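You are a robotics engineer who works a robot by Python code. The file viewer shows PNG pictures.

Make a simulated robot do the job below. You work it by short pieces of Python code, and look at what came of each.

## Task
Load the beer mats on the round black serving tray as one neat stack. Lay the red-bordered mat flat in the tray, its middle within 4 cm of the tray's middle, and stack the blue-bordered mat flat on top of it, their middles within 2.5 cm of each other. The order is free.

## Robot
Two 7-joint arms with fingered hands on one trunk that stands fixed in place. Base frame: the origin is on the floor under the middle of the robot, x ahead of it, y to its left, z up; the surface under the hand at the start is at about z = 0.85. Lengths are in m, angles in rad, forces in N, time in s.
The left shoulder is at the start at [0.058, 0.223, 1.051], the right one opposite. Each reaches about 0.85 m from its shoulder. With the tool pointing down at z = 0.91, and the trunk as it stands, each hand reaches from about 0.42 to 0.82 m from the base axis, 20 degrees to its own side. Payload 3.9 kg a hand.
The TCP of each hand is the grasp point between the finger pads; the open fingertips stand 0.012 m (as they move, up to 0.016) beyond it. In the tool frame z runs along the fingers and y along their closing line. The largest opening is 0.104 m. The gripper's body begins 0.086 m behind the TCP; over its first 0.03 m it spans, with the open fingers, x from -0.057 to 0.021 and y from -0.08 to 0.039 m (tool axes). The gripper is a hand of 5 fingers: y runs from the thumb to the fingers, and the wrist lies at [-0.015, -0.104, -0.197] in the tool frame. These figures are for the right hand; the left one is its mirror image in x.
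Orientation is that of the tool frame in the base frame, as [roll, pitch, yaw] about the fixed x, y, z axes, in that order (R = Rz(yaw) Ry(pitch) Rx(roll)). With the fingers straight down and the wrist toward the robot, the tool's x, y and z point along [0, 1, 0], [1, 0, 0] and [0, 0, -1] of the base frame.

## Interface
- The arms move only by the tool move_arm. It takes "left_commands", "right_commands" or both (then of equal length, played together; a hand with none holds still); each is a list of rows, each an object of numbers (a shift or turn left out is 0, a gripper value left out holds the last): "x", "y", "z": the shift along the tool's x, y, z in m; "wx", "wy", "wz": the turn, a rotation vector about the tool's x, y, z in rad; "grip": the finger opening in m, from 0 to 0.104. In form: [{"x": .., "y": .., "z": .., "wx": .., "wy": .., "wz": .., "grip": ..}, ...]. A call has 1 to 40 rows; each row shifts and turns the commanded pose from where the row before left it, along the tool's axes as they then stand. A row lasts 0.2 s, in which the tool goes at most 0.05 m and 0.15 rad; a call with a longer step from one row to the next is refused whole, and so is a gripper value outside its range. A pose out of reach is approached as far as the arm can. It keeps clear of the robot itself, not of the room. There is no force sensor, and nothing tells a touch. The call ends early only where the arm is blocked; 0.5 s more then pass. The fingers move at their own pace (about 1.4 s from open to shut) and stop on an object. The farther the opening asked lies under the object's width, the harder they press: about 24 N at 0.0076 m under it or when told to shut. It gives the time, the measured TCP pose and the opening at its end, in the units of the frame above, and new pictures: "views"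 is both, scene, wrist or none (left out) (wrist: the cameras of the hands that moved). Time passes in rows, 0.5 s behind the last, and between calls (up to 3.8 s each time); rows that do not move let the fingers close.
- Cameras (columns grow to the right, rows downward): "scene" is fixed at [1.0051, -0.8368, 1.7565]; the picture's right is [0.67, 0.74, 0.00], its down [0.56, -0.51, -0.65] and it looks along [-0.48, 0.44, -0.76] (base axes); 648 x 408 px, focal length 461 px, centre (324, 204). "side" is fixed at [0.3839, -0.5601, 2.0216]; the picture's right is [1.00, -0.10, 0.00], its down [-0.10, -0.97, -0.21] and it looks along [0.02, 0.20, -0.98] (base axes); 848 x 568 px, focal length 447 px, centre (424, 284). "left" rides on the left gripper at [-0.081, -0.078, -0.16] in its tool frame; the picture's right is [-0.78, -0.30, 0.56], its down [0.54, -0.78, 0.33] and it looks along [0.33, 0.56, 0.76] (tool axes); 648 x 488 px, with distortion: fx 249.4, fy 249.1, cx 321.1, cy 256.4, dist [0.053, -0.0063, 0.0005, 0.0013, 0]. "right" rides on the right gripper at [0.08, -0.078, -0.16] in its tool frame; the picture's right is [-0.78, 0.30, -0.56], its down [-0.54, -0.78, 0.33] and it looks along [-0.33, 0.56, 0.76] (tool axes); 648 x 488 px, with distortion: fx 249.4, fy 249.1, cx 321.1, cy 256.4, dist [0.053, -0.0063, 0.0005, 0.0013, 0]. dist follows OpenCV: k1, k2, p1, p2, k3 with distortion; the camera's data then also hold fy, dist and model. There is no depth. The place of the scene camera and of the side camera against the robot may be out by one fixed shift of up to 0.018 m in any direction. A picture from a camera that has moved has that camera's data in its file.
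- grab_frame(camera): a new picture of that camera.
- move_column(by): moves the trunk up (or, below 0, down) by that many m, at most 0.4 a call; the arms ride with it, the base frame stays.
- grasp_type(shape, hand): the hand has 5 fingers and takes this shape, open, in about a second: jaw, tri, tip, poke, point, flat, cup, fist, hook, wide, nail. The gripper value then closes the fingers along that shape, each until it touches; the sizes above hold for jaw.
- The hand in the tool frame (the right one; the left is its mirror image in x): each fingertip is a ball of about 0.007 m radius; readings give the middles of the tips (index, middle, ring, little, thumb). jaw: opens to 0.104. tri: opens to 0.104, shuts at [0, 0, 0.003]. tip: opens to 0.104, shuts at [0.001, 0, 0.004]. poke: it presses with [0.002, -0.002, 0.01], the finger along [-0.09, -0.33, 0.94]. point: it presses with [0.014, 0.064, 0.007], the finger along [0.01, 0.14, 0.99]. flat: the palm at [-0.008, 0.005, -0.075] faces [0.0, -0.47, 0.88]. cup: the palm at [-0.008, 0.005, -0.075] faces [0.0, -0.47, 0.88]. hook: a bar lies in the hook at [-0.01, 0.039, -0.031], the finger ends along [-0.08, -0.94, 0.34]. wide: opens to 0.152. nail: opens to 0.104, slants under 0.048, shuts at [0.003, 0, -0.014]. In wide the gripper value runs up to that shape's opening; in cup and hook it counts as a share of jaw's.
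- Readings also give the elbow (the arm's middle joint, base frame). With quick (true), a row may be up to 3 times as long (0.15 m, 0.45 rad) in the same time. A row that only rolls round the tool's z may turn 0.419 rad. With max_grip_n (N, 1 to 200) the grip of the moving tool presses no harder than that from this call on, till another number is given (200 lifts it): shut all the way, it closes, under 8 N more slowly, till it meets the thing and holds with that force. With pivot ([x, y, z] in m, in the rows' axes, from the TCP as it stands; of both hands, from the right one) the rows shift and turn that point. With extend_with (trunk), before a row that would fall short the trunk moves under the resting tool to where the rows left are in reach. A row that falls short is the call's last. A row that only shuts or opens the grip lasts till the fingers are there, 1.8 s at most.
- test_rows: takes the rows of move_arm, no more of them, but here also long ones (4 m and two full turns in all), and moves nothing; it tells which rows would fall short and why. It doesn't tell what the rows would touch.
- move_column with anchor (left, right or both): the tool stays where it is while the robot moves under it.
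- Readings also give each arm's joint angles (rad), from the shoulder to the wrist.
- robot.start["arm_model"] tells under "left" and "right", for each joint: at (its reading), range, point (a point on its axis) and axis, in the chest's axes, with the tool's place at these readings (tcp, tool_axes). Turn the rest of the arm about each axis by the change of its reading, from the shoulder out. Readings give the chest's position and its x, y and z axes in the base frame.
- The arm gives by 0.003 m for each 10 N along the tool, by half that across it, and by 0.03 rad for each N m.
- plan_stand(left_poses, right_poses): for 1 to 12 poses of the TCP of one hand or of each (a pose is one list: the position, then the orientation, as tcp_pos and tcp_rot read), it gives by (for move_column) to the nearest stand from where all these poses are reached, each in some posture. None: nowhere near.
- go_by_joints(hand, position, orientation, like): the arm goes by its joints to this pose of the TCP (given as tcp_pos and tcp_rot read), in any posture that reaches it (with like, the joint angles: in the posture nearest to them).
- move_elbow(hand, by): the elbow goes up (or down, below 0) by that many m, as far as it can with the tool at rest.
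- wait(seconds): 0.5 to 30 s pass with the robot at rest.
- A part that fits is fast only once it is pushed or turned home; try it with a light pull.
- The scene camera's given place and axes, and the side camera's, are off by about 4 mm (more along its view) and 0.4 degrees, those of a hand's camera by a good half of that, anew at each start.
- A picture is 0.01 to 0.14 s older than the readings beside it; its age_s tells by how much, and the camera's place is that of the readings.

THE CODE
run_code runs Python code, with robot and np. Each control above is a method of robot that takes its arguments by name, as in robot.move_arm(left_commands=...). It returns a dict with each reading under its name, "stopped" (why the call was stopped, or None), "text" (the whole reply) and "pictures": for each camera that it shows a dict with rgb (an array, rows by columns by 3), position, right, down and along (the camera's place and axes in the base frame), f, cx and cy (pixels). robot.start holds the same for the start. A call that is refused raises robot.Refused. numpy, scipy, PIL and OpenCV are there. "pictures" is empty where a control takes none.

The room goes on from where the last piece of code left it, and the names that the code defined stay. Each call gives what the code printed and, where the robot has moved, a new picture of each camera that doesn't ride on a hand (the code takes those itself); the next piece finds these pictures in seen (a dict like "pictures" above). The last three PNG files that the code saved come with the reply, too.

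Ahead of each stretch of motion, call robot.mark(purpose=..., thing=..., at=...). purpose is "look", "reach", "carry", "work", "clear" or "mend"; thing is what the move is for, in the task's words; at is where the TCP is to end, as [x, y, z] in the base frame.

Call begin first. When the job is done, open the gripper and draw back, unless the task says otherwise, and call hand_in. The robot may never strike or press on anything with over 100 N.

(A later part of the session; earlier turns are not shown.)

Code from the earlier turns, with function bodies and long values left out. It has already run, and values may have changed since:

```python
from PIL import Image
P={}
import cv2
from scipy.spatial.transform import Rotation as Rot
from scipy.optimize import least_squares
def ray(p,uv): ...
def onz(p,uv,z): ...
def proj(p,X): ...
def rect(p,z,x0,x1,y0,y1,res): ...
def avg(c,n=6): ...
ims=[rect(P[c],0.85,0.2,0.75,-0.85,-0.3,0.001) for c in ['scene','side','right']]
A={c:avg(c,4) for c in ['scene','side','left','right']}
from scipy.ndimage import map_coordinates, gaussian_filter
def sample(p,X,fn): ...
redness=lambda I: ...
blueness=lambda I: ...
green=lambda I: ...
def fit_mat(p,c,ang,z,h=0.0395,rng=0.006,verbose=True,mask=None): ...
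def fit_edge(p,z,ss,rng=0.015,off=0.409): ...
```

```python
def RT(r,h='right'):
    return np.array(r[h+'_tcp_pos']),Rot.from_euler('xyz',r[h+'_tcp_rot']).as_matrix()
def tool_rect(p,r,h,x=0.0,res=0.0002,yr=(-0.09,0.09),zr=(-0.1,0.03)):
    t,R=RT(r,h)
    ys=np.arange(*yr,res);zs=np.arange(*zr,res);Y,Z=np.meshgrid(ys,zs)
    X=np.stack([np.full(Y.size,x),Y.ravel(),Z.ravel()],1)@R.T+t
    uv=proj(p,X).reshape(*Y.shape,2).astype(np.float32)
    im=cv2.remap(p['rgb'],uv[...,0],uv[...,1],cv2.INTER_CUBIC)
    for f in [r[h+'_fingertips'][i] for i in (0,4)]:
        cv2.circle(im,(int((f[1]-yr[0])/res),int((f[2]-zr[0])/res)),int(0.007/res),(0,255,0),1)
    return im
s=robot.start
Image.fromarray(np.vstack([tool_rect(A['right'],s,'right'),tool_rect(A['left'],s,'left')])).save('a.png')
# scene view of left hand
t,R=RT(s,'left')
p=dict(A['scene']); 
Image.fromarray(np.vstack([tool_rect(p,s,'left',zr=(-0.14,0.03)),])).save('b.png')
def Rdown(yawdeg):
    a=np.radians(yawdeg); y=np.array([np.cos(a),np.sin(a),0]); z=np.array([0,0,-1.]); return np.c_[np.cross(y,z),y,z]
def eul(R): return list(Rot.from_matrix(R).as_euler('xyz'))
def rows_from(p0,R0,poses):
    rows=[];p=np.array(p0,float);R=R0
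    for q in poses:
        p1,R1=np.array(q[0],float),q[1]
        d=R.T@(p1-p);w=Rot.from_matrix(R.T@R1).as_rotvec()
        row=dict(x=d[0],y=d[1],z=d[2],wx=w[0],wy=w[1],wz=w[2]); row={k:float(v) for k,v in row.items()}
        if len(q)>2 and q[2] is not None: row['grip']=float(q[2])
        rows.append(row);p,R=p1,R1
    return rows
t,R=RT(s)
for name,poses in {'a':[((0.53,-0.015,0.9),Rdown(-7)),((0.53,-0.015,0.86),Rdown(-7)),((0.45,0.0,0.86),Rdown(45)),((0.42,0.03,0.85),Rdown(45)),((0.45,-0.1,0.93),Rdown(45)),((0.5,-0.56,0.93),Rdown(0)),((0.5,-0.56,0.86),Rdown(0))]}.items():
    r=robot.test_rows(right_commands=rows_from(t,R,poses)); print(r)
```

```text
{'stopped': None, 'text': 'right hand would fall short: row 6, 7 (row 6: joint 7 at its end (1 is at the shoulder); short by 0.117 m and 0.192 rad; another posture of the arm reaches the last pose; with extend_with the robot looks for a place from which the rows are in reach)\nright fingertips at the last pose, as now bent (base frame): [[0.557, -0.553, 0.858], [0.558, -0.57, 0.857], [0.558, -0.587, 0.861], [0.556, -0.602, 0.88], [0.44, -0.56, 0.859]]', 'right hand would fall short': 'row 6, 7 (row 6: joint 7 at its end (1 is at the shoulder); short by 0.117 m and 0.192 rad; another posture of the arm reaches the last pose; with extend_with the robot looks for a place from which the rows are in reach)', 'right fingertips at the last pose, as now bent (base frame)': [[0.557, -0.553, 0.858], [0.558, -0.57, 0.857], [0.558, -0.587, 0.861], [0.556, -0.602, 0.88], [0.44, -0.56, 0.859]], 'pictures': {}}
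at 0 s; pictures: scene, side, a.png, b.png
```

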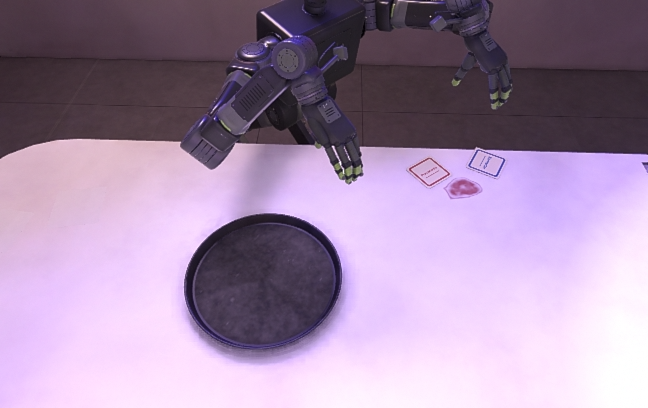

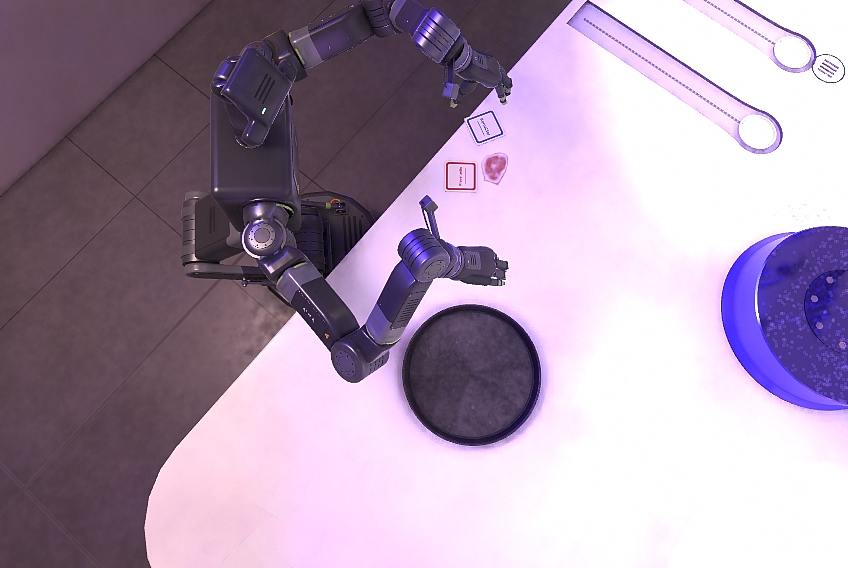

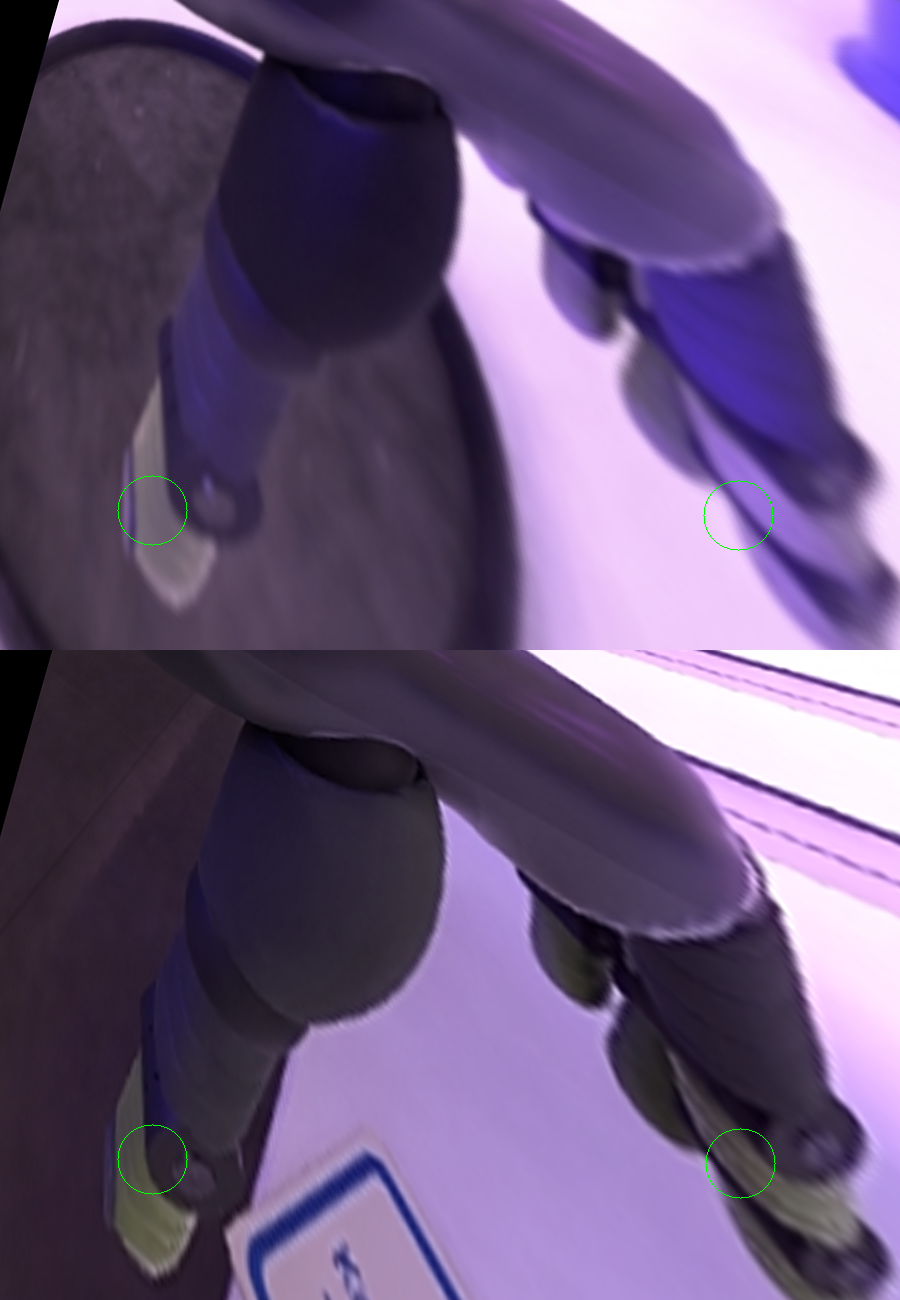

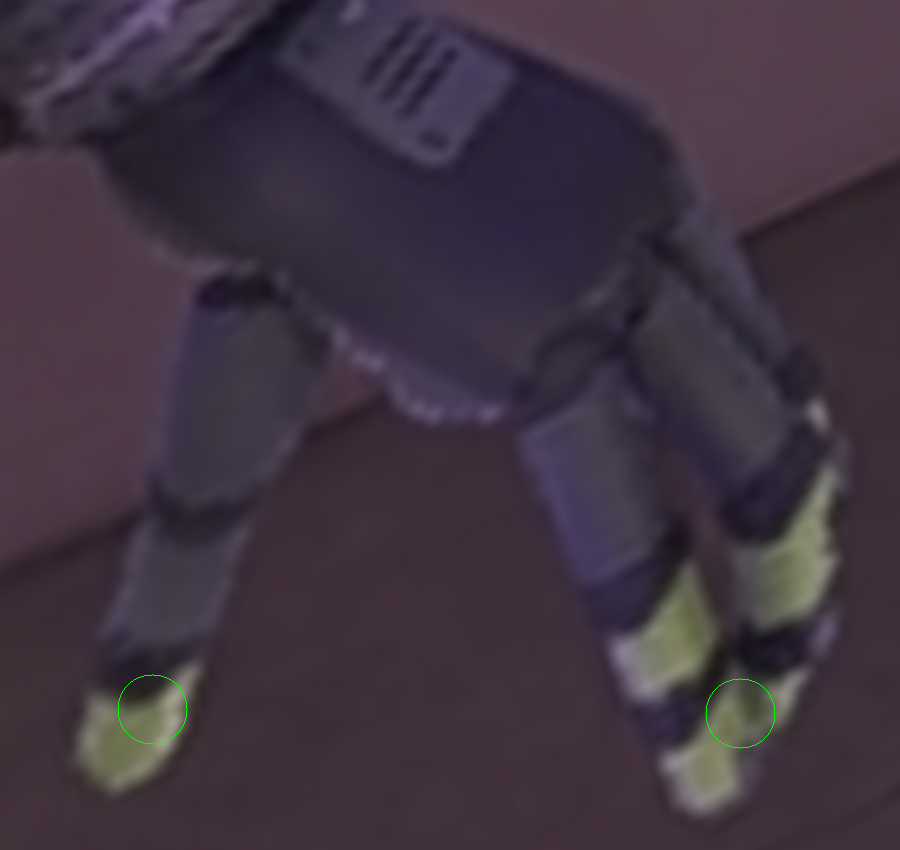

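```python
def draw_tips(p,r,h,box,sc=6):
    t,R=RT(r,h)
    im=np.array(Image.fromarray(p['rgb'][box[1]:box[3],box[0]:box[2]]).resize(((box[2]-box[0])*sc,(box[3]-box[1])*sc),Image.BICUBIC))
    for f in r[h+'_fingertips']:
        X=R@f+t; d=X-p['position']; d/=np.linalg.norm(d); a=np.cross(d,[0,0,1]);a/=np.linalg.norm(a);b=np.cross(d,a)
        th=np.linspace(0,2*np.pi,40); uv=proj(p,X+0.007*(np.cos(th)[:,None]*a+np.sin(th)[:,None]*b))
        cv2.polylines(im,[((uv+0.5-box[:2])*sc).astype(np.int32)],True,(0,255,0),1)
    return im
Image.fromarray(np.hstack([draw_tips(A['right'],s,'right',(260,200,400,420),5),draw_tips(A['left'],s,'left',(250,200,390,420),5)])).save('a.png')
AM=robot.start['arm_model']
def fk(q,h='right',r=None):
    r=r or s;m=AM[h];Rr=np.eye(3);tt=np.zeros(3);pts=[]
    for i in range(7):
        pt=np.array(m['point'][i]);ax=np.array(m['axis'][i]);ax=ax/np.linalg.norm(ax)
        pts.append(Rr@pt+tt)
        Ri=Rot.from_rotvec(ax*(q[i]-m['at'][i])).as_matrix()
        tt=tt+Rr@(pt-Ri@pt);Rr=Rr@Ri
    C=np.array(r['chest axes']).T;c=np.array(r['chest position'])
    return C@(Rr@m['tcp']+tt)+c, C@Rr@np.array(m['tool_axes']).T, np.array(pts)@C.T+c
def ik(p,R,q0,h='right',ez=None,r=None):
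    lo,hi=np.array(AM[h]['range']).T
    def f(q):
        a,b,pts=fk(q,h,r)
        e=[*(a-p)*100,*Rot.from_matrix(Rot.from_matrix(b).as_matrix()@R.T).as_rotvec()*30,*(q-q0)*0.03]
        if ez is not None:e.append((pts[3][2]-ez)*5)
        return e
    so=least_squares(f,np.clip(q0,lo+1e-3,hi-1e-3),bounds=(lo,hi));return so.x,np.linalg.norm(so.fun[:6])
q0=np.array(s['right_joint angles']);print(fk(q0)[0],fk(q0)[2][3])
for ez in [0.98,1.05,1.12]:
    print('ez',ez);q=q0
    for p,yw in [((0.53,-0.015,0.86),-7),((0.53,-0.015,0.86),83),((0.45,0.0,0.86),45),((0.42,0.03,0.85),45),((0.62,0.129,0.86),16),((0.55,0.16,0.85),45),((0.5,-0.56,0.86),45),((0.5,-0.56,0.86),0),((0.5,-0.56,0.86),-20),((0.5,-0.56,0.86),-45)]:
        q,e=ik(np.array(p),Rdown(yw),q0,ez=ez);pts=fk(q)[2]
        print(p,yw,q.round(2),round(e,2),pts[3].round(2),pts[5].round(2))
```

```text
[ 0.49763333 -0.33438549  1.08865091] [ 0.24491297 -0.49198151  1.06318544]
ez 0.98
(0.53, -0.015, 0.86) -7 [ 1.5   0.31 -1.27  1.81 -2.41  1.78 -1.74] 0.0 [ 0.37 -0.3   0.98] [ 0.42 -0.02  1.06]
(0.53, -0.015, 0.86) 83 [ 2.14  0.47 -2.11  1.88 -1.58  0.47 -3.  ] 8.72 [ 0.34 -0.35  1.16] [ 0.44 -0.1   1.04]
(0.45, 0.0, 0.86) 45 [ 1.47  0.54 -1.25  2.07 -2.1   1.33 -2.45] 0.0 [ 0.34 -0.37  0.98] [ 0.39 -0.08  1.06]
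(0.42, 0.03, 0.85) 45 [ 1.49  0.46 -1.32  2.12 -2.17  1.36 -2.31] 0.0 [ 0.35 -0.35  0.98] [ 0.36 -0.05  1.05]
(0.62, 0.129, 0.86) 16 [ 1.49 -0.12 -1.13  1.1  -2.48  1.4  -2.35] 0.0 [ 0.37 -0.17  0.98] [0.52 0.09 1.06]
(0.55, 0.16, 0.85) 45 [ 1.5  -0.01 -1.25  1.32 -2.18  1.24 -2.66] 0.0 [ 0.38 -0.2   0.98] [0.49 0.08 1.05]
(0.5, -0.56, 0.86) 45 [-0.62  2.26 -0.21  1.03 -2.86 -1.09 -1.75] 0.07 [ 0.22 -0.48  1.18] [ 0.44 -0.65  1.06]
(0.5, -0.56, 0.86) 0 [ 2.69  1.51 -2.57  1.59 -1.63  0.88 -3.  ] 2.15 [ 0.09 -0.55  1.07] [ 0.39 -0.55  1.06]
(0.5, -0.56, 0.86) -20 [ 0.5   1.32 -0.08  1.62 -2.06  1.25 -2.71] 0.0 [ 0.1  -0.54  0.98] [ 0.4  -0.54  1.06]
(0.5, -0.56, 0.86) -45 [ 0.73  1.3  -0.33  1.68 -2.31  1.46 -2.2 ] 0.0 [ 0.12 -0.54  0.98] [ 0.42 -0.5   1.06]
ez 1.05
(0.53, -0.015, 0.86) -7 [ 1.73  0.35 -1.55  1.81 -2.21  1.6  -1.57] 0.0 [ 0.37 -0.32  1.05] [ 0.42 -0.02  1.06]
(0.53, -0.015, 0.86) 83 [ 2.15  0.46 -2.12  1.88 -1.58  0.47 -3.  ] 8.72 [ 0.34 -0.35  1.16] [ 0.44 -0.1   1.04]
(0.45, 0.0, 0.86) 45 [ 1.73  0.58 -1.54  2.07 -2.01  1.12 -2.33] 0.0 [ 0.34 -0.38  1.05] [ 0.39 -0.08  1.06]
(0.42, 0.03, 0.85) 45 [ 1.74  0.49 -1.58  2.12 -2.1   1.16 -2.18] 0.0 [ 0.36 -0.36  1.05] [ 0.36 -0.05  1.05]
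(0.62, 0.129, 0.86) 16 [ 1.73 -0.06 -1.54  1.1  -2.11  1.2  -2.17] 0.0 [ 0.38 -0.18  1.05] [0.52 0.09 1.06]
(0.55, 0.16, 0.85) 45 [ 1.74  0.02 -1.58  1.32 -1.93  1.01 -2.52] 0.0 [ 0.39 -0.21  1.05] [0.49 0.08 1.05]
(0.5, -0.56, 0.86) 45 [-0.62  2.26 -0.21  1.03 -2.86 -1.09 -1.75] 0.04 [ 0.22 -0.48  1.18] [ 0.44 -0.64  1.06]
(0.5, -0.56, 0.86) 0 [ 2.69  1.5  -2.57  1.59 -1.63  0.88 -3.  ] 2.15 [ 0.09 -0.55  1.07] [ 0.39 -0.55  1.06]
(0.5, -0.56, 0.86) -20 [ 1.58  1.52 -1.39  1.62 -1.89  1.03 -2.61] 0.0 [ 0.09 -0.55  1.05] [ 0.4  -0.54  1.06]
(0.5, -0.56, 0.86) -45 [ 1.69  1.45 -1.5   1.68 -2.14  1.27 -2.05] 0.0 [ 0.12 -0.55  1.05] [ 0.42 -0.5   1.06]
ez 1.12
(0.53, -0.015, 0.86) -7 [ 1.97  0.32 -1.82  1.81 -2.05  1.39 -1.44] 0.0 [ 0.37 -0.31  1.12] [ 0.42 -0.02  1.06]
(0.53, -0.015, 0.86) 83 [ 2.15  0.46 -2.13  1.88 -1.57  0.46 -3.  ] 8.72 [ 0.34 -0.35  1.16] [ 0.44 -0.1   1.04]
(0.45, 0.0, 0.86) 45 [ 2.    0.55 -1.84  2.07 -1.95  0.9  -2.22] 0.0 [ 0.34 -0.38  1.12] [ 0.39 -0.08  1.06]
(0.42, 0.03, 0.85) 45 [ 1.99  0.45 -1.84  2.12 -2.05  0.94 -2.04] 0.0 [ 0.35 -0.35  1.12] [ 0.36 -0.05  1.05]
(0.62, 0.129, 0.86) 16 [ 1.98 -0.1  -1.95  1.1  -1.74  0.95 -2.07] 0.0 [ 0.37 -0.17  1.12] [0.52 0.09 1.06]
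(0.55, 0.16, 0.85) 45 [ 1.97 -0.02 -1.91  1.32 -1.66  0.76 -2.45] 0.0 [ 0.38 -0.2   1.12] [0.49 0.08 1.05]
(0.5, -0.56, 0.86) 45 [-0.62  2.26 -0.21  1.04 -2.86 -1.09 -1.75] 0.02 [ 0.22 -0.48  1.18] [ 0.44 -0.64  1.06]
(0.5, -0.56, 0.86) 0 [ 2.69  1.5  -2.57  1.59 -1.63  0.88 -3.  ] 2.15 [ 0.09 -0.55  1.07] [ 0.39 -0.55  1.06]
(0.5, -0.56, 0.86) -20 [ 2.68  1.49 -2.57  1.62 -1.83  0.95 -2.58] 0.02 [ 0.09 -0.55  1.07] [ 0.4  -0.54  1.06]
(0.5, -0.56, 0.86) -45 [ 2.62  1.37 -2.57  1.68 -2.03  1.12 -1.96] 0.01 [ 0.12 -0.54  1.1 ] [ 0.42 -0.5   1.06]
at 0 s; pictures: a.png
```

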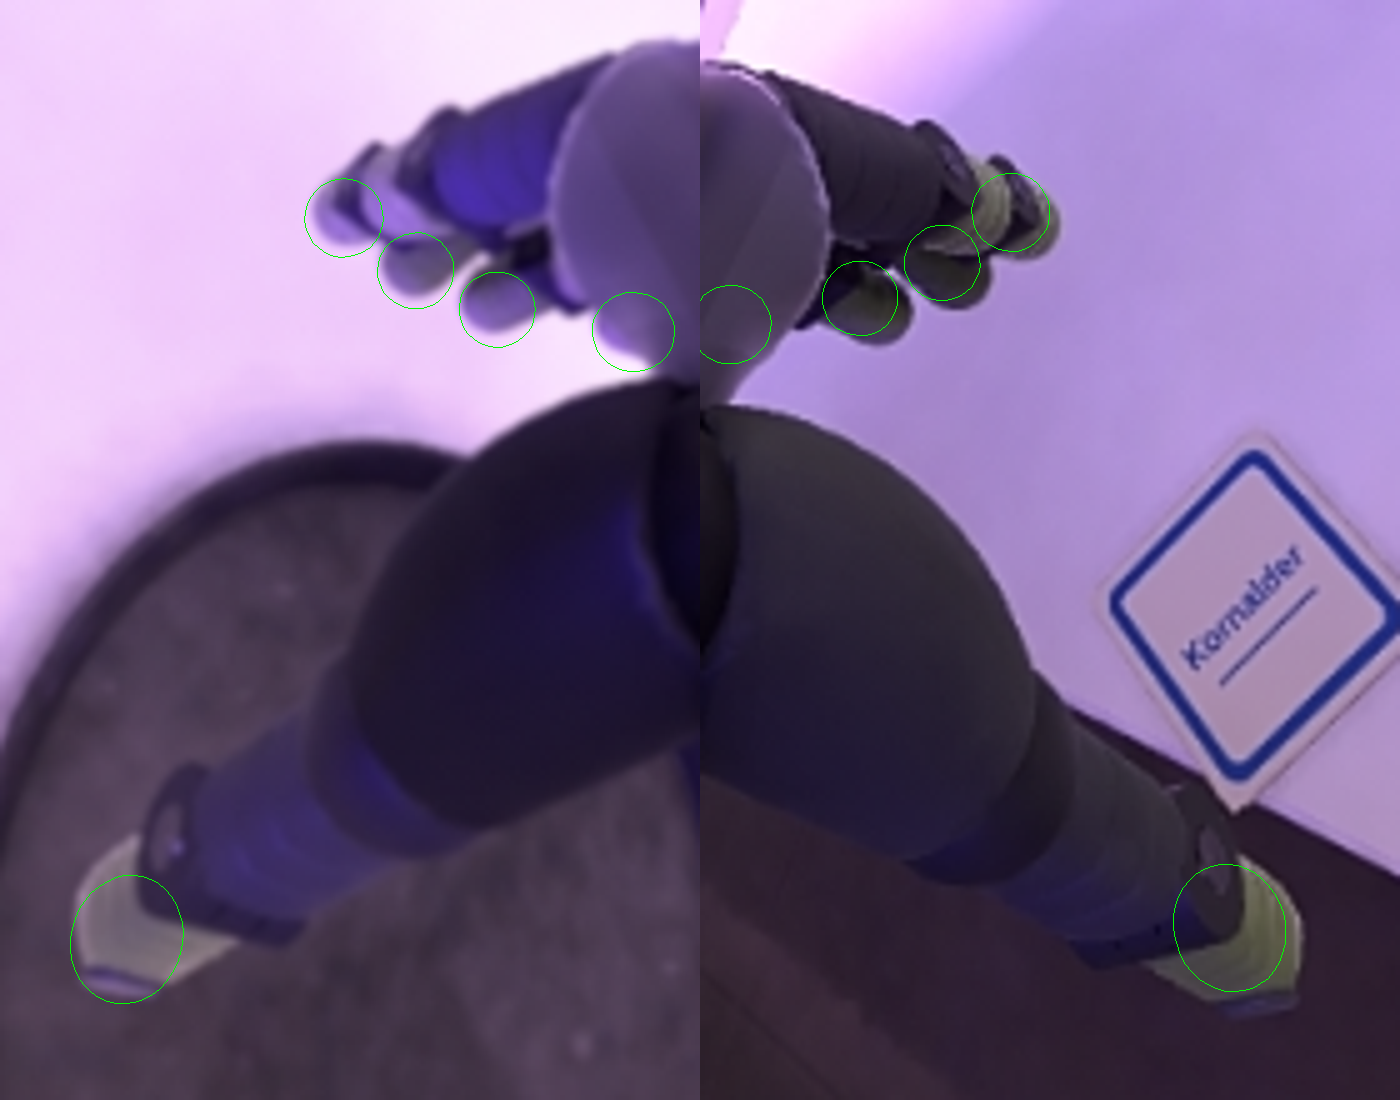

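```python
from scipy.spatial.transform import Slerp
CMD={'right':(np.array(s['right_tcp_pos']),Rdown(0)),'left':(np.array(s['left_tcp_pos']),Rdown(0))}
def ease(n):
    u=np.arange(1,n+1)/n; return 0.35*u+0.65*(0.5-0.5*np.cos(np.pi*u))
def bez(C,u):
    C=[np.array(c,float) for c in C]
    while len(C)>1: C=[a+(b-a)*u for a,b in zip(C[:-1],C[1:])]
    return C[0]
def curve(C,R0,R1,n,g0=None,g1=None,rspan=(0,1),gspan=(0,1),ez=True):
    us=np.linspace(0,1,400);pts=np.array([bez(C,u) for u in us]);L=np.r_[0,np.cumsum(np.linalg.norm(np.diff(pts,axis=0),axis=1))]
    sl=Slerp([0,1],Rot.from_matrix([R0,R1]));out=[]
    for e in (ease(n) if ez else np.arange(1,n+1)/n):
        p=bez(C,np.interp(e*L[-1],L,us)) if L[-1]>1e-9 else np.array(C[0],float)
        fr=np.clip((e-rspan[0])/(rspan[1]-rspan[0]),0,1);fg=np.clip((e-gspan[0])/(gspan[1]-gspan[0]),0,1)
        out.append((p,sl([fr]).as_matrix()[0],None if g1 is None else (g1 if g0 is None else g0+(g1-g0)*fg)))
    return out
def show(r):
    t,R=RT(r)
    print('t',r['time_s'],'stopped',r['stopped'],'tcp',t,'rot',r['right_tcp_rot'],'w',r['right_width'])
    print(' meas-cmd',(t-CMD['right'][0]).round(4),Rot.from_matrix(R@CMD['right'][1].T).as_rotvec().round(4),'elbow',r['right_elbow'],'q',r['right_joint angles'])
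    print(' tips',r['right_fingertips']);print(' tips base',(np.array(r['right_fingertips'])@R.T+t).round(4).tolist(), 'chest',r['chest position'])
def chk(rows):
    return max(np.linalg.norm([w['x'],w['y'],w['z']]) for w in rows),max(np.linalg.norm([w['wx'],w['wy'],w['wz']]) for w in rows)
LOG=[]
def go(right=None,left=None,test=False,**kw):
    a={}
    for h,ps in (('right',right),('left',left)):
        if ps: a[h+'_commands']=rows_from(*CMD[h],ps)
    if test:
        print([chk(v) for v in a.values()]); r=robot.test_rows(**a); print(r['text']); return r
    r=robot.move_arm(**a,**kw)
    for h,ps in (('right',right),('left',left)):
        if ps: CMD[h]=(np.array(ps[-1][0],float),ps[-1][1])
    show(r); LOG.append(r); return r
N=np.array([1,-1,0])/2**.5;T=np.array([1,1,0])/2**.5
red=np.array([0.5345,-0.0145,0.852]);Rr=Rdown(-7)
hov=red-0.012*Rr[:,0];hov[2]=0.895
pr=curve([CMD['right'][0],(0.52,-0.15,1.03),hov+(0,0,0.07),hov],Rdown(0),Rr,13,0.104,0.056)
pl=curve([CMD['left'][0],(0.52,0.33,1.11)],Rdown(0),Rdown(0),9);pl+= [pl[-1]]*4
r=go(pr,pl,test=True)
```

```text
[(np.float64(0.04012683357354376), np.float64(0.012861391185977204)), (np.float64(0.04216119720337968), np.float64(0.0))]
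every row is in reach
left fingertips at the last pose, as now bent (base frame): [[0.576, 0.324, 1.108], [0.577, 0.341, 1.107], [0.578, 0.358, 1.111], [0.575, 0.373, 1.13], [0.459, 0.33, 1.109]]
right fingertips at the last pose, as now bent (base frame): [[0.59, -0.027, 0.893], [0.589, -0.044, 0.892], [0.587, -0.061, 0.896], [0.583, -0.076, 0.915], [0.473, -0.019, 0.894]]
at 0 s; pictures: scene, side
```

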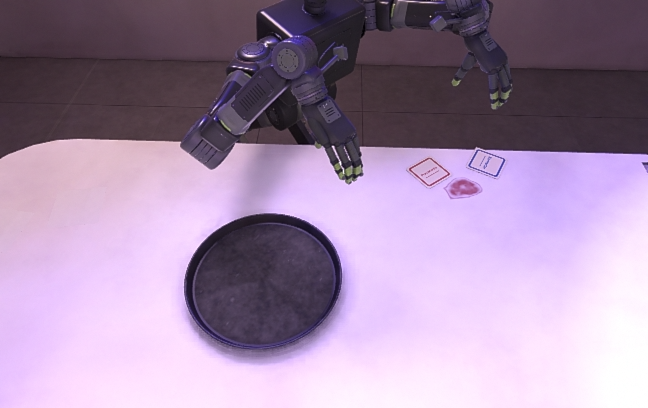

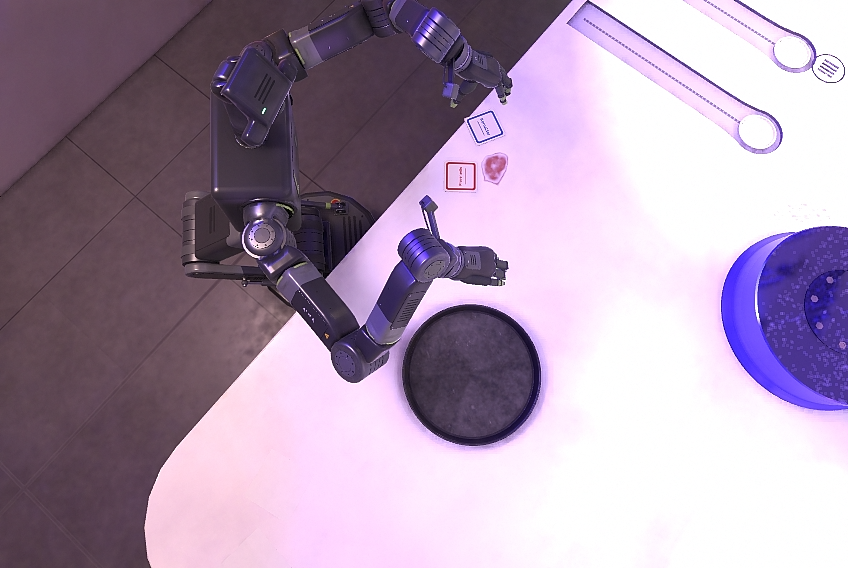

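```python
robot.mark(purpose='reach',thing='red-bordered mat',at=[float(v) for v in hov])
r=robot.grasp_type(shape='tri',hand='right');show(r);rtri=r
r=go(pr,pl,views='wrist')
print(r['left_tcp_pos'],r['left_elbow'])
H1=avg('right',3);rH1=r
Image.fromarray(H1['rgb']).resize((1296,976),Image.BICUBIC).save('a.png')
for z in (0.848,0.852,0.856): fit_mat(H1,red[:2],np.radians(-7),z)
```

```text
t 0.9 stopped None tcp [ 0.5002 -0.3359  1.0869] rot [-3.14, 0.0, 1.57] w 0.102
 meas-cmd [ 0.     -0.0005  0.0003] [ 0.      0.0016 -0.0008] elbow [0.2462, -0.4933, 1.0629] q [1.728, 1.004, -0.726, 1.775, -1.859, 1.887, -2.562]
 tips [[0.0078, 0.0582, 0.0029], [-0.0084, 0.059, 0.0036], [-0.0252, -0.0086, -0.0507], [-0.0356, -0.009, -0.0545], [-0.0001, -0.0594, 0.0022]]
 tips base [[0.5584, -0.3281, 1.0839], [0.5592, -0.3443, 1.0832], [0.4917, -0.3611, 1.1376], [0.4913, -0.3715, 1.1414], [0.4408, -0.336, 1.0848]] chest [0.0208, -0.0009, 1.0565]
t 4.7 stopped None tcp [ 0.5311 -0.0247  0.8992] rot [-3.14, 0.003, 1.453] w 0.0562
 meas-cmd [-0.0019  0.0017  0.0042] [-0.0028  0.0019  0.0044] elbow [0.3722, -0.3252, 1.051] q [1.735, 0.372, -1.415, 1.829, -2.187, 1.693, -1.658]
 tips [[0.0089, 0.0351, 0.0035], [-0.0094, 0.0352, 0.0039], [-0.0253, -0.0073, -0.0548], [-0.0367, -0.0081, -0.0623], [0.0, -0.0366, 0.0034]]
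 tips base [[0.567, -0.02, 0.8956], [0.5649, -0.0382, 0.8953], [0.521, -0.0488, 0.9541], [0.5189, -0.06, 0.9616], [0.4947, -0.0204, 0.8959]] chest [0.021, 0.0017, 1.0572]
[0.5193, 0.331, 1.1113] [0.2415, 0.4883, 1.1062]
c [ 0.5379 -0.0157] ang -6.8 h 0.0393 n [21 21 21 15] rms 8e-05
c [ 0.5365 -0.0142] ang -6.8 h 0.0385 n [21 21 21 15] rms 8e-05
c [ 0.5351 -0.0127] ang -6.8 h 0.0378 n [21 21 21 15] rms 8e-05
at 5 s; pictures: scene, side, a.png
```

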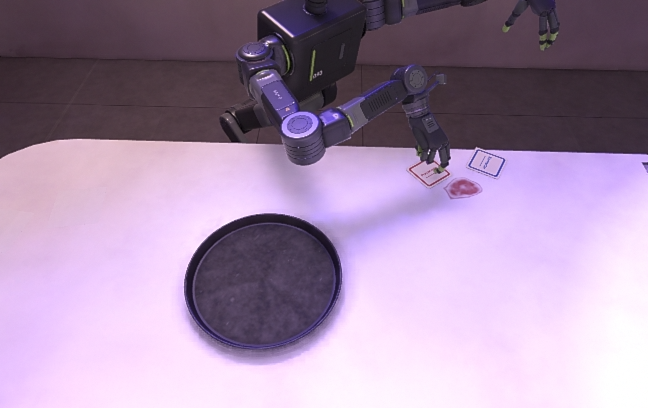

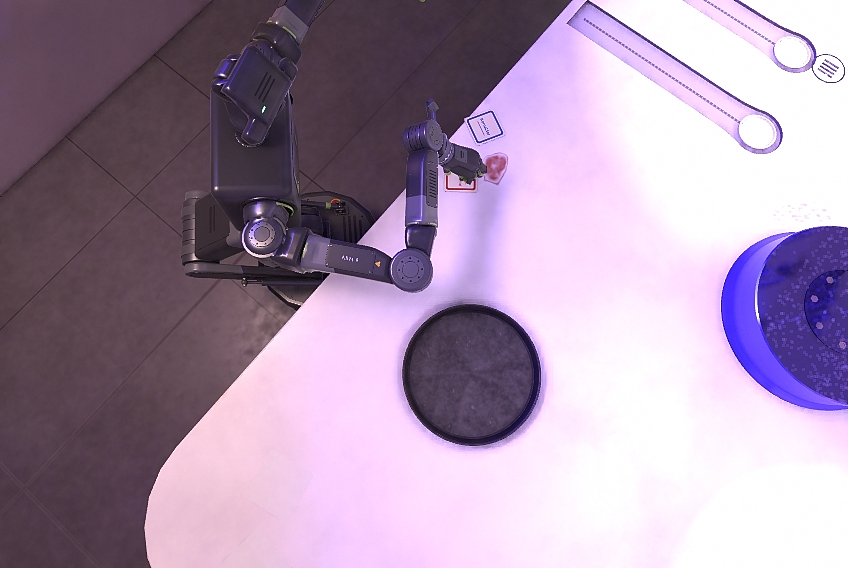

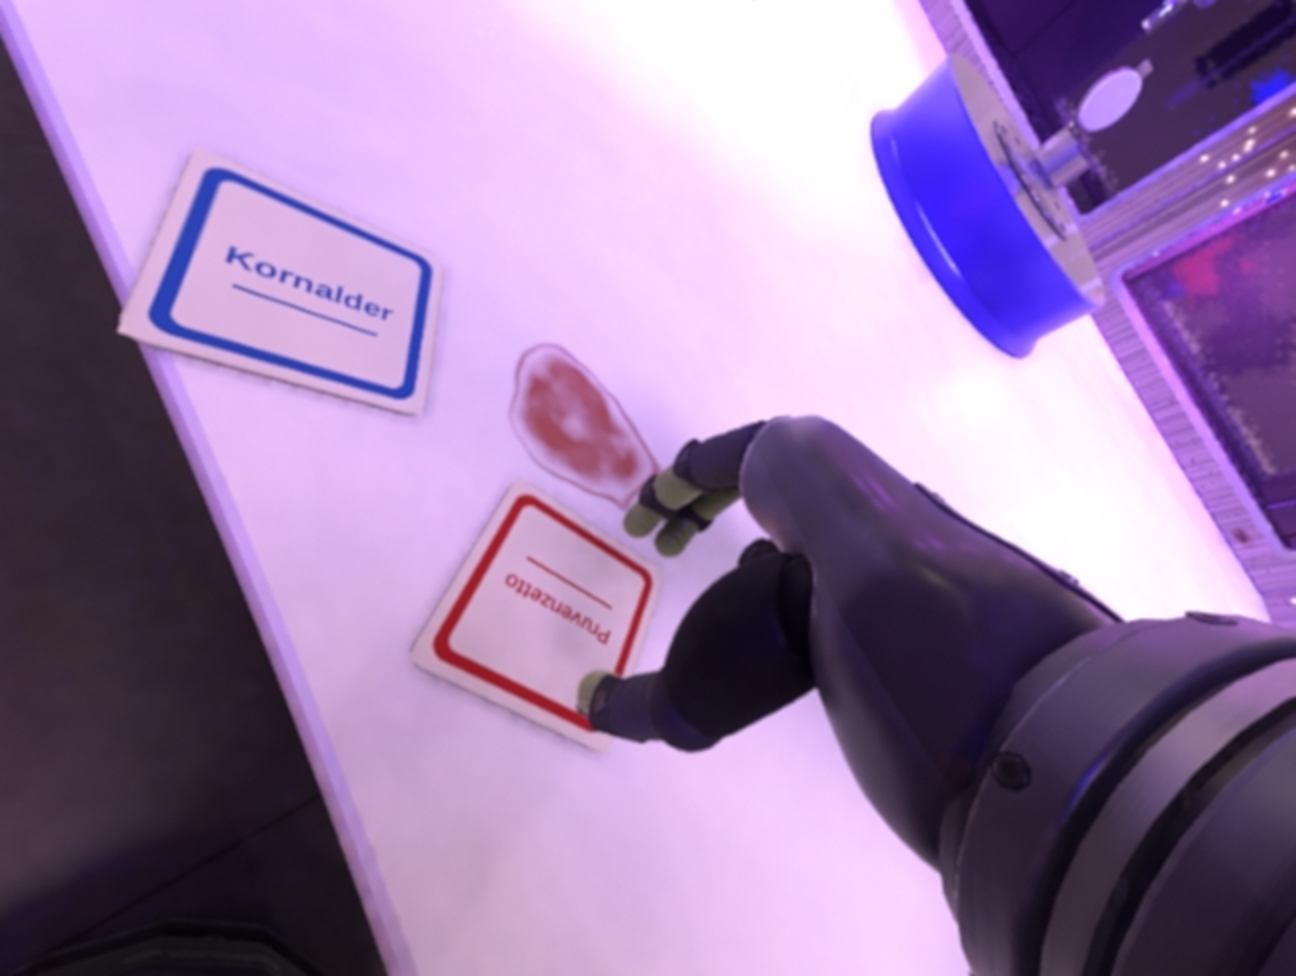

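```python
print(rH1['pictures']['right']['position'],H1['position'])
# camera mount in tool frame, from the first readings
def cam_rel(p,r):
    t,R=RT(r);return R.T@(p['position']-t),R.T@np.c_[p['right'],p['down'],p['along']]
print(cam_rel(rH1['pictures']['right'],rH1),cam_rel(P['right'],s))
CP,CR=cam_rel(rH1['pictures']['right'],rH1)
def tcp_from(p):
    R=np.c_[p['right'],p['down'],p['along']]@CR.T; return p['position']-R@CP,R
H1=avg('right',4);print(tcp_from(H1)[0],eul(tcp_from(H1)[1]))
for z in (0.848,0.850,0.852):
    fit_mat(H1,red[:2],np.radians(-7),z);fit_mat(H1,(0.622,0.129),np.radians(16.6),z)
fit_edge(H1,0.85,np.linspace(0.30,0.47,30))
im=rect(H1,0.851,0.42,0.70,-0.08,0.20,0.00025)
Image.fromarray(im).save('a.png')
Image.fromarray(H1['rgb'][140:215,50:150]).resize((1200,900),Image.BICUBIC).save('b.png')
```

```text
[0.4645 0.0637 1.0574] [0.4645 0.0637 1.0574]
(array([ 0.07948533, -0.07677984, -0.15831709]), array([[-0.7758016 , -0.53628256, -0.33242126],
       [ 0.2980652 , -0.77590979,  0.55609537],
       [-0.55625052,  0.33234651,  0.76171599]])) (array([ 0.07907936, -0.07751654, -0.1590559 ]), array([[-0.77641906, -0.53568543, -0.33189553],
       [ 0.29673296, -0.77544217,  0.55727787],
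       [-0.55589716,  0.33417129,  0.76104569]]))
[ 0.53109758 -0.02468106  0.89920143] [np.float64(-3.1399999999999997), np.float64(0.0030000000000005578), np.float64(1.4529999999999996)]
c [ 0.5379 -0.0157] ang -6.8 h 0.0393 n [21 21 21 15] rms 8e-05
c [0.6253 0.1305] ang 16.7 h 0.0393 n [21 21 21 21] rms 4e-05
c [ 0.5372 -0.015 ] ang -6.8 h 0.0389 n [21 21 21 15] rms 8e-05
c [0.6237 0.1298] ang 16.7 h 0.0389 n [21 21 21 21] rms 4e-05
c [ 0.5365 -0.0142] ang -6.8 h 0.0385 n [21 21 21 15] rms 8e-05
c [0.6222 0.1292] ang 16.7 h 0.0386 n [21 21 21 21] rms 4e-05
edge n-offset at s=0.4 0.2916 slope deg 0.17 30 0.00016
at 5 s; pictures: a.png, b.png
```

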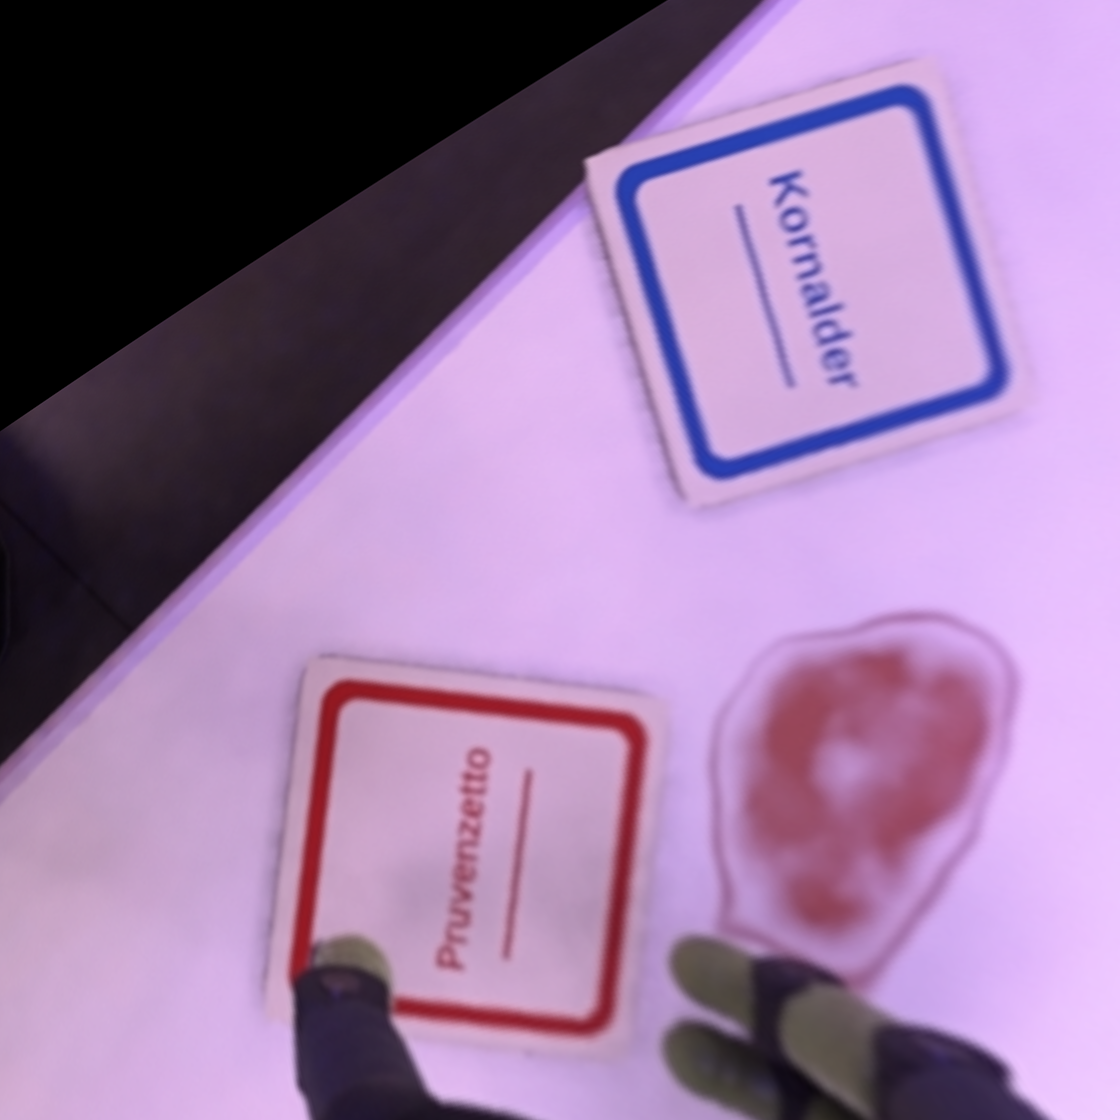

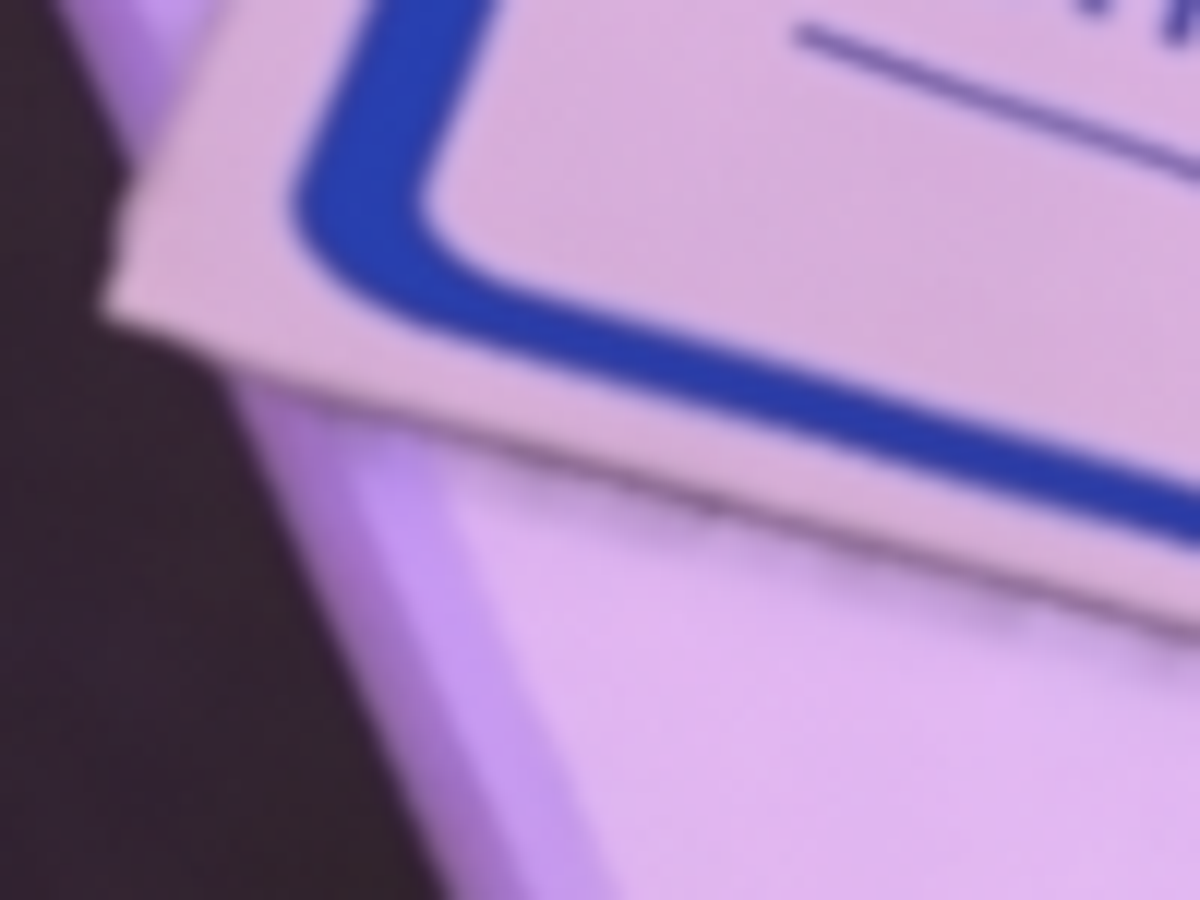

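```python
CMD['right']=(RT(rH1)[0],Rdown(-6.8))
red=np.array([0.5368,-0.0146,0.851]);Rr=Rdown(-6.8)
pp=red-0.012*Rr[:,0];pp[2]=0.8595
robot.mark(purpose='reach',thing='red-bordered mat',at=[float(v) for v in pp])
p0=CMD['right'][0]
ps=[(np.r_[p0[:2]+(pp-p0)[:2]*a,z],Rr,None) for a,z in [(0.5,0.886),(0.9,0.873),(1,0.865),(1,0.8615),(1,0.8595)]]
r=go(ps,views='wrist')
H=r['pictures']['right']
for z in (0.849,0.851,0.853): fit_mat(H,(0.622,0.129),np.radians(16.6),z)
Image.fromarray(draw_tips(H,r,'right',(200,200,400,400),5)).save('a.png')
```

```text
t 6.2 stopped None tcp [ 0.5353 -0.0269  0.8628] rot [3.139, -0.002, 1.455] w 0.0562
 meas-cmd [-0.0001 -0.0004  0.0033] [ 0.0017 -0.0028  0.0029] elbow [0.3681, -0.3299, 1.0325] q [1.677, 0.386, -1.464, 1.824, -2.255, 1.632, -1.644]
 tips [[0.0076, 0.0335, 0.0043], [-0.0088, 0.0353, 0.0029], [-0.0253, -0.0073, -0.0548], [-0.0367, -0.0081, -0.0623], [-0.0001, -0.0367, 0.003]]
 tips base [[0.5695, -0.0232, 0.8586], [0.5694, -0.0397, 0.86], [0.525, -0.0513, 0.9175], [0.5228, -0.0625, 0.925], [0.4988, -0.0228, 0.8597]] chest [0.0192, 0.0011, 1.0553]
c [0.6255 0.1307] ang 16.7 h 0.0393 n [21 21 21 21] rms 4e-05
c [0.6237 0.1298] ang 16.7 h 0.0388 n [21 21 21 21] rms 4e-05
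c [0.6219 0.129 ] ang 16.7 h 0.0384 n [21 21 21 21] rms 4e-05
at 6 s; pictures: scene, side, a.png
```

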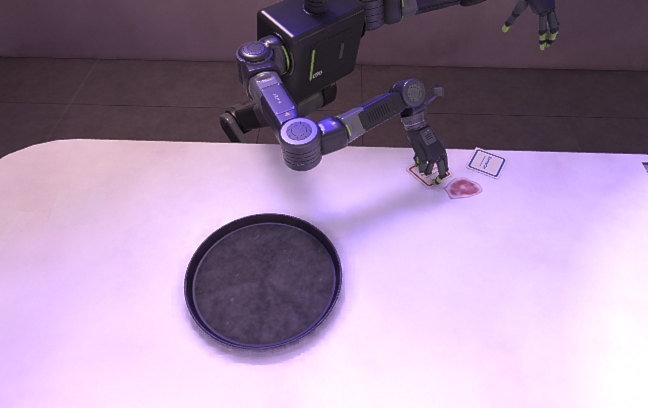

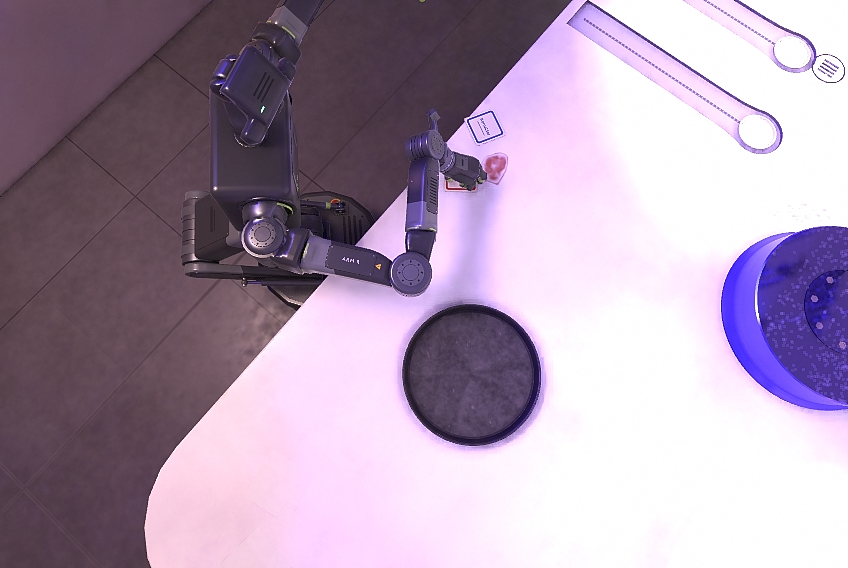

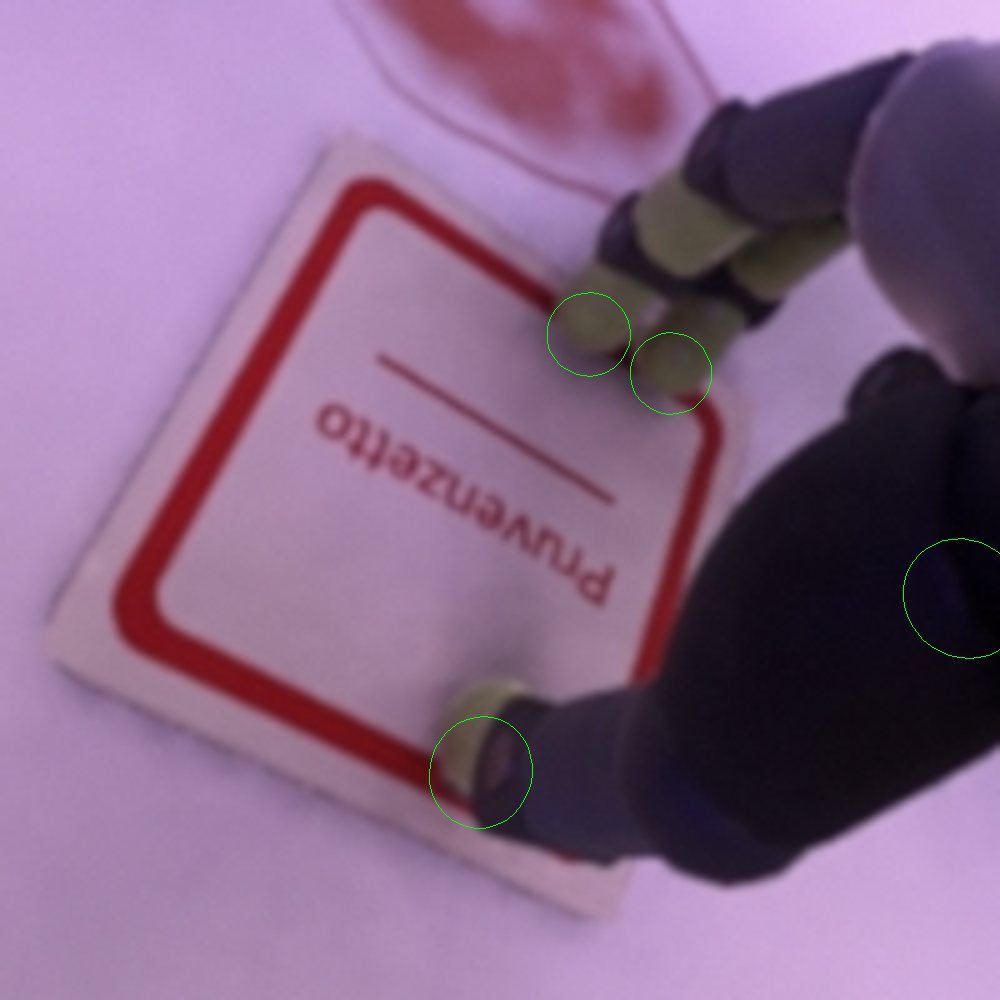

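```python
def slide(c0,a0,c1,a1,n,rs=(0,0.9)):
    p0,R0=CMD['right']; off=R0.T@(p0-np.r_[c0[:2],p0[2]]); out=[]
    for e in ease(n):
        c=np.r_[c0[:2]+(c1[:2]-c0[:2])*e,p0[2]]; da=(a1-a0)*np.clip((e-rs[0])/(rs[1]-rs[0]),0,1)
        R=Rot.from_euler('z',da,degrees=True).as_matrix()@R0; out.append((c+R@off,R,None))
    return out
c1=0.308*N+0.34*T
ps=slide(red,-6.8,c1,45,13,(0,1))
go(ps,test=True)
robot.mark(purpose='work',thing='red-bordered mat',at=[float(v) for v in ps[-1][0]])
r=go(ps,views='wrist')
H=r['pictures']['right']
def ntrect(p,z,s0,s1,n0,n1,res=0.0002):
    ss=np.arange(s0,s1,res);ns=np.arange(n0,n1,res);S,Nn=np.meshgrid(ss,ns)
    X=S.ravel()[:,None]*T+Nn.ravel()[:,None]*N+[0,0,z]
    uv=proj(p,X).reshape(*S.shape,2).astype(np.float32)
    im=cv2.remap(p['rgb'],uv[...,0],uv[...,1],cv2.INTER_CUBIC)
    for v in np.arange(np.ceil(n0*100)/100,n1,0.01):
        y=int(round((v-n0)/res));cv2.line(im,(0,y),(25,y),(0,255,0),1);cv2.putText(im,f'{v:.2f}',(28,y+4),0,0.4,(0,255,0))
    for v in np.arange(np.ceil(s0*100)/100,s1,0.01):
        x=int(round((v-s0)/res));cv2.line(im,(x,0),(x,15),(0,255,0),1);cv2.putText(im,f'{v:.2f}',(x-14,28),0,0.4,(0,255,0))
    return im
Image.fromarray(ntrect(H,0.852,0.24,0.44,0.23,0.39)).save('a.png')
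c,a,h=fit_mat(H,c1[:2],np.radians(45),0.852);print('n,s',c@N[:2],c@T[:2])
fit_edge(H,0.85,np.r_[np.linspace(0.24,0.28,10),np.linspace(0.40,0.47,15)])
```

```text
[(np.float64(0.00837821158798289), np.float64(0.09517429477623218))]
every row is in reach
right fingertips at the last pose, as now bent (base frame): [[0.486, 0.043, 0.853], [0.498, 0.031, 0.854], [0.48, -0.01, 0.912], [0.488, -0.019, 0.919], [0.441, -0.013, 0.854]]
t 9.3 stopped None tcp [0.469  0.0129 0.8629] rot [3.118, 0.004, 2.346] w 0.0544
 meas-cmd [ 0.0023 -0.0012  0.0034] [ 0.0138 -0.0196 -0.0101] elbow [0.3489, -0.3706, 1.0273] q [1.653, 0.527, -1.447, 2.004, -2.053, 1.171, -2.377]
 tips [[0.0078, 0.0348, 0.0051], [-0.0088, 0.0351, 0.0034], [-0.0259, -0.0063, -0.0562], [-0.0367, -0.0081, -0.0623], [-0.0003, -0.0349, 0.0035]]
 tips base [[0.4885, 0.0429, 0.8586], [0.5003, 0.0312, 0.8604], [0.4815, -0.0108, 0.919], [0.4877, -0.0198, 0.9251], [0.4444, -0.0117, 0.8586]] chest [0.0206, 0.0006, 1.0563]
c [0.4307 0.0205] ang 46.3 h 0.0566 n [3 0 0 1] rms 0.00125
n,s 0.29008124541823 0.3190655313490558
edge n-offset at s=0.4 0.2904 slope deg -0.36 25 0.00019
at 9 s; pictures: scene, side, a.png
```

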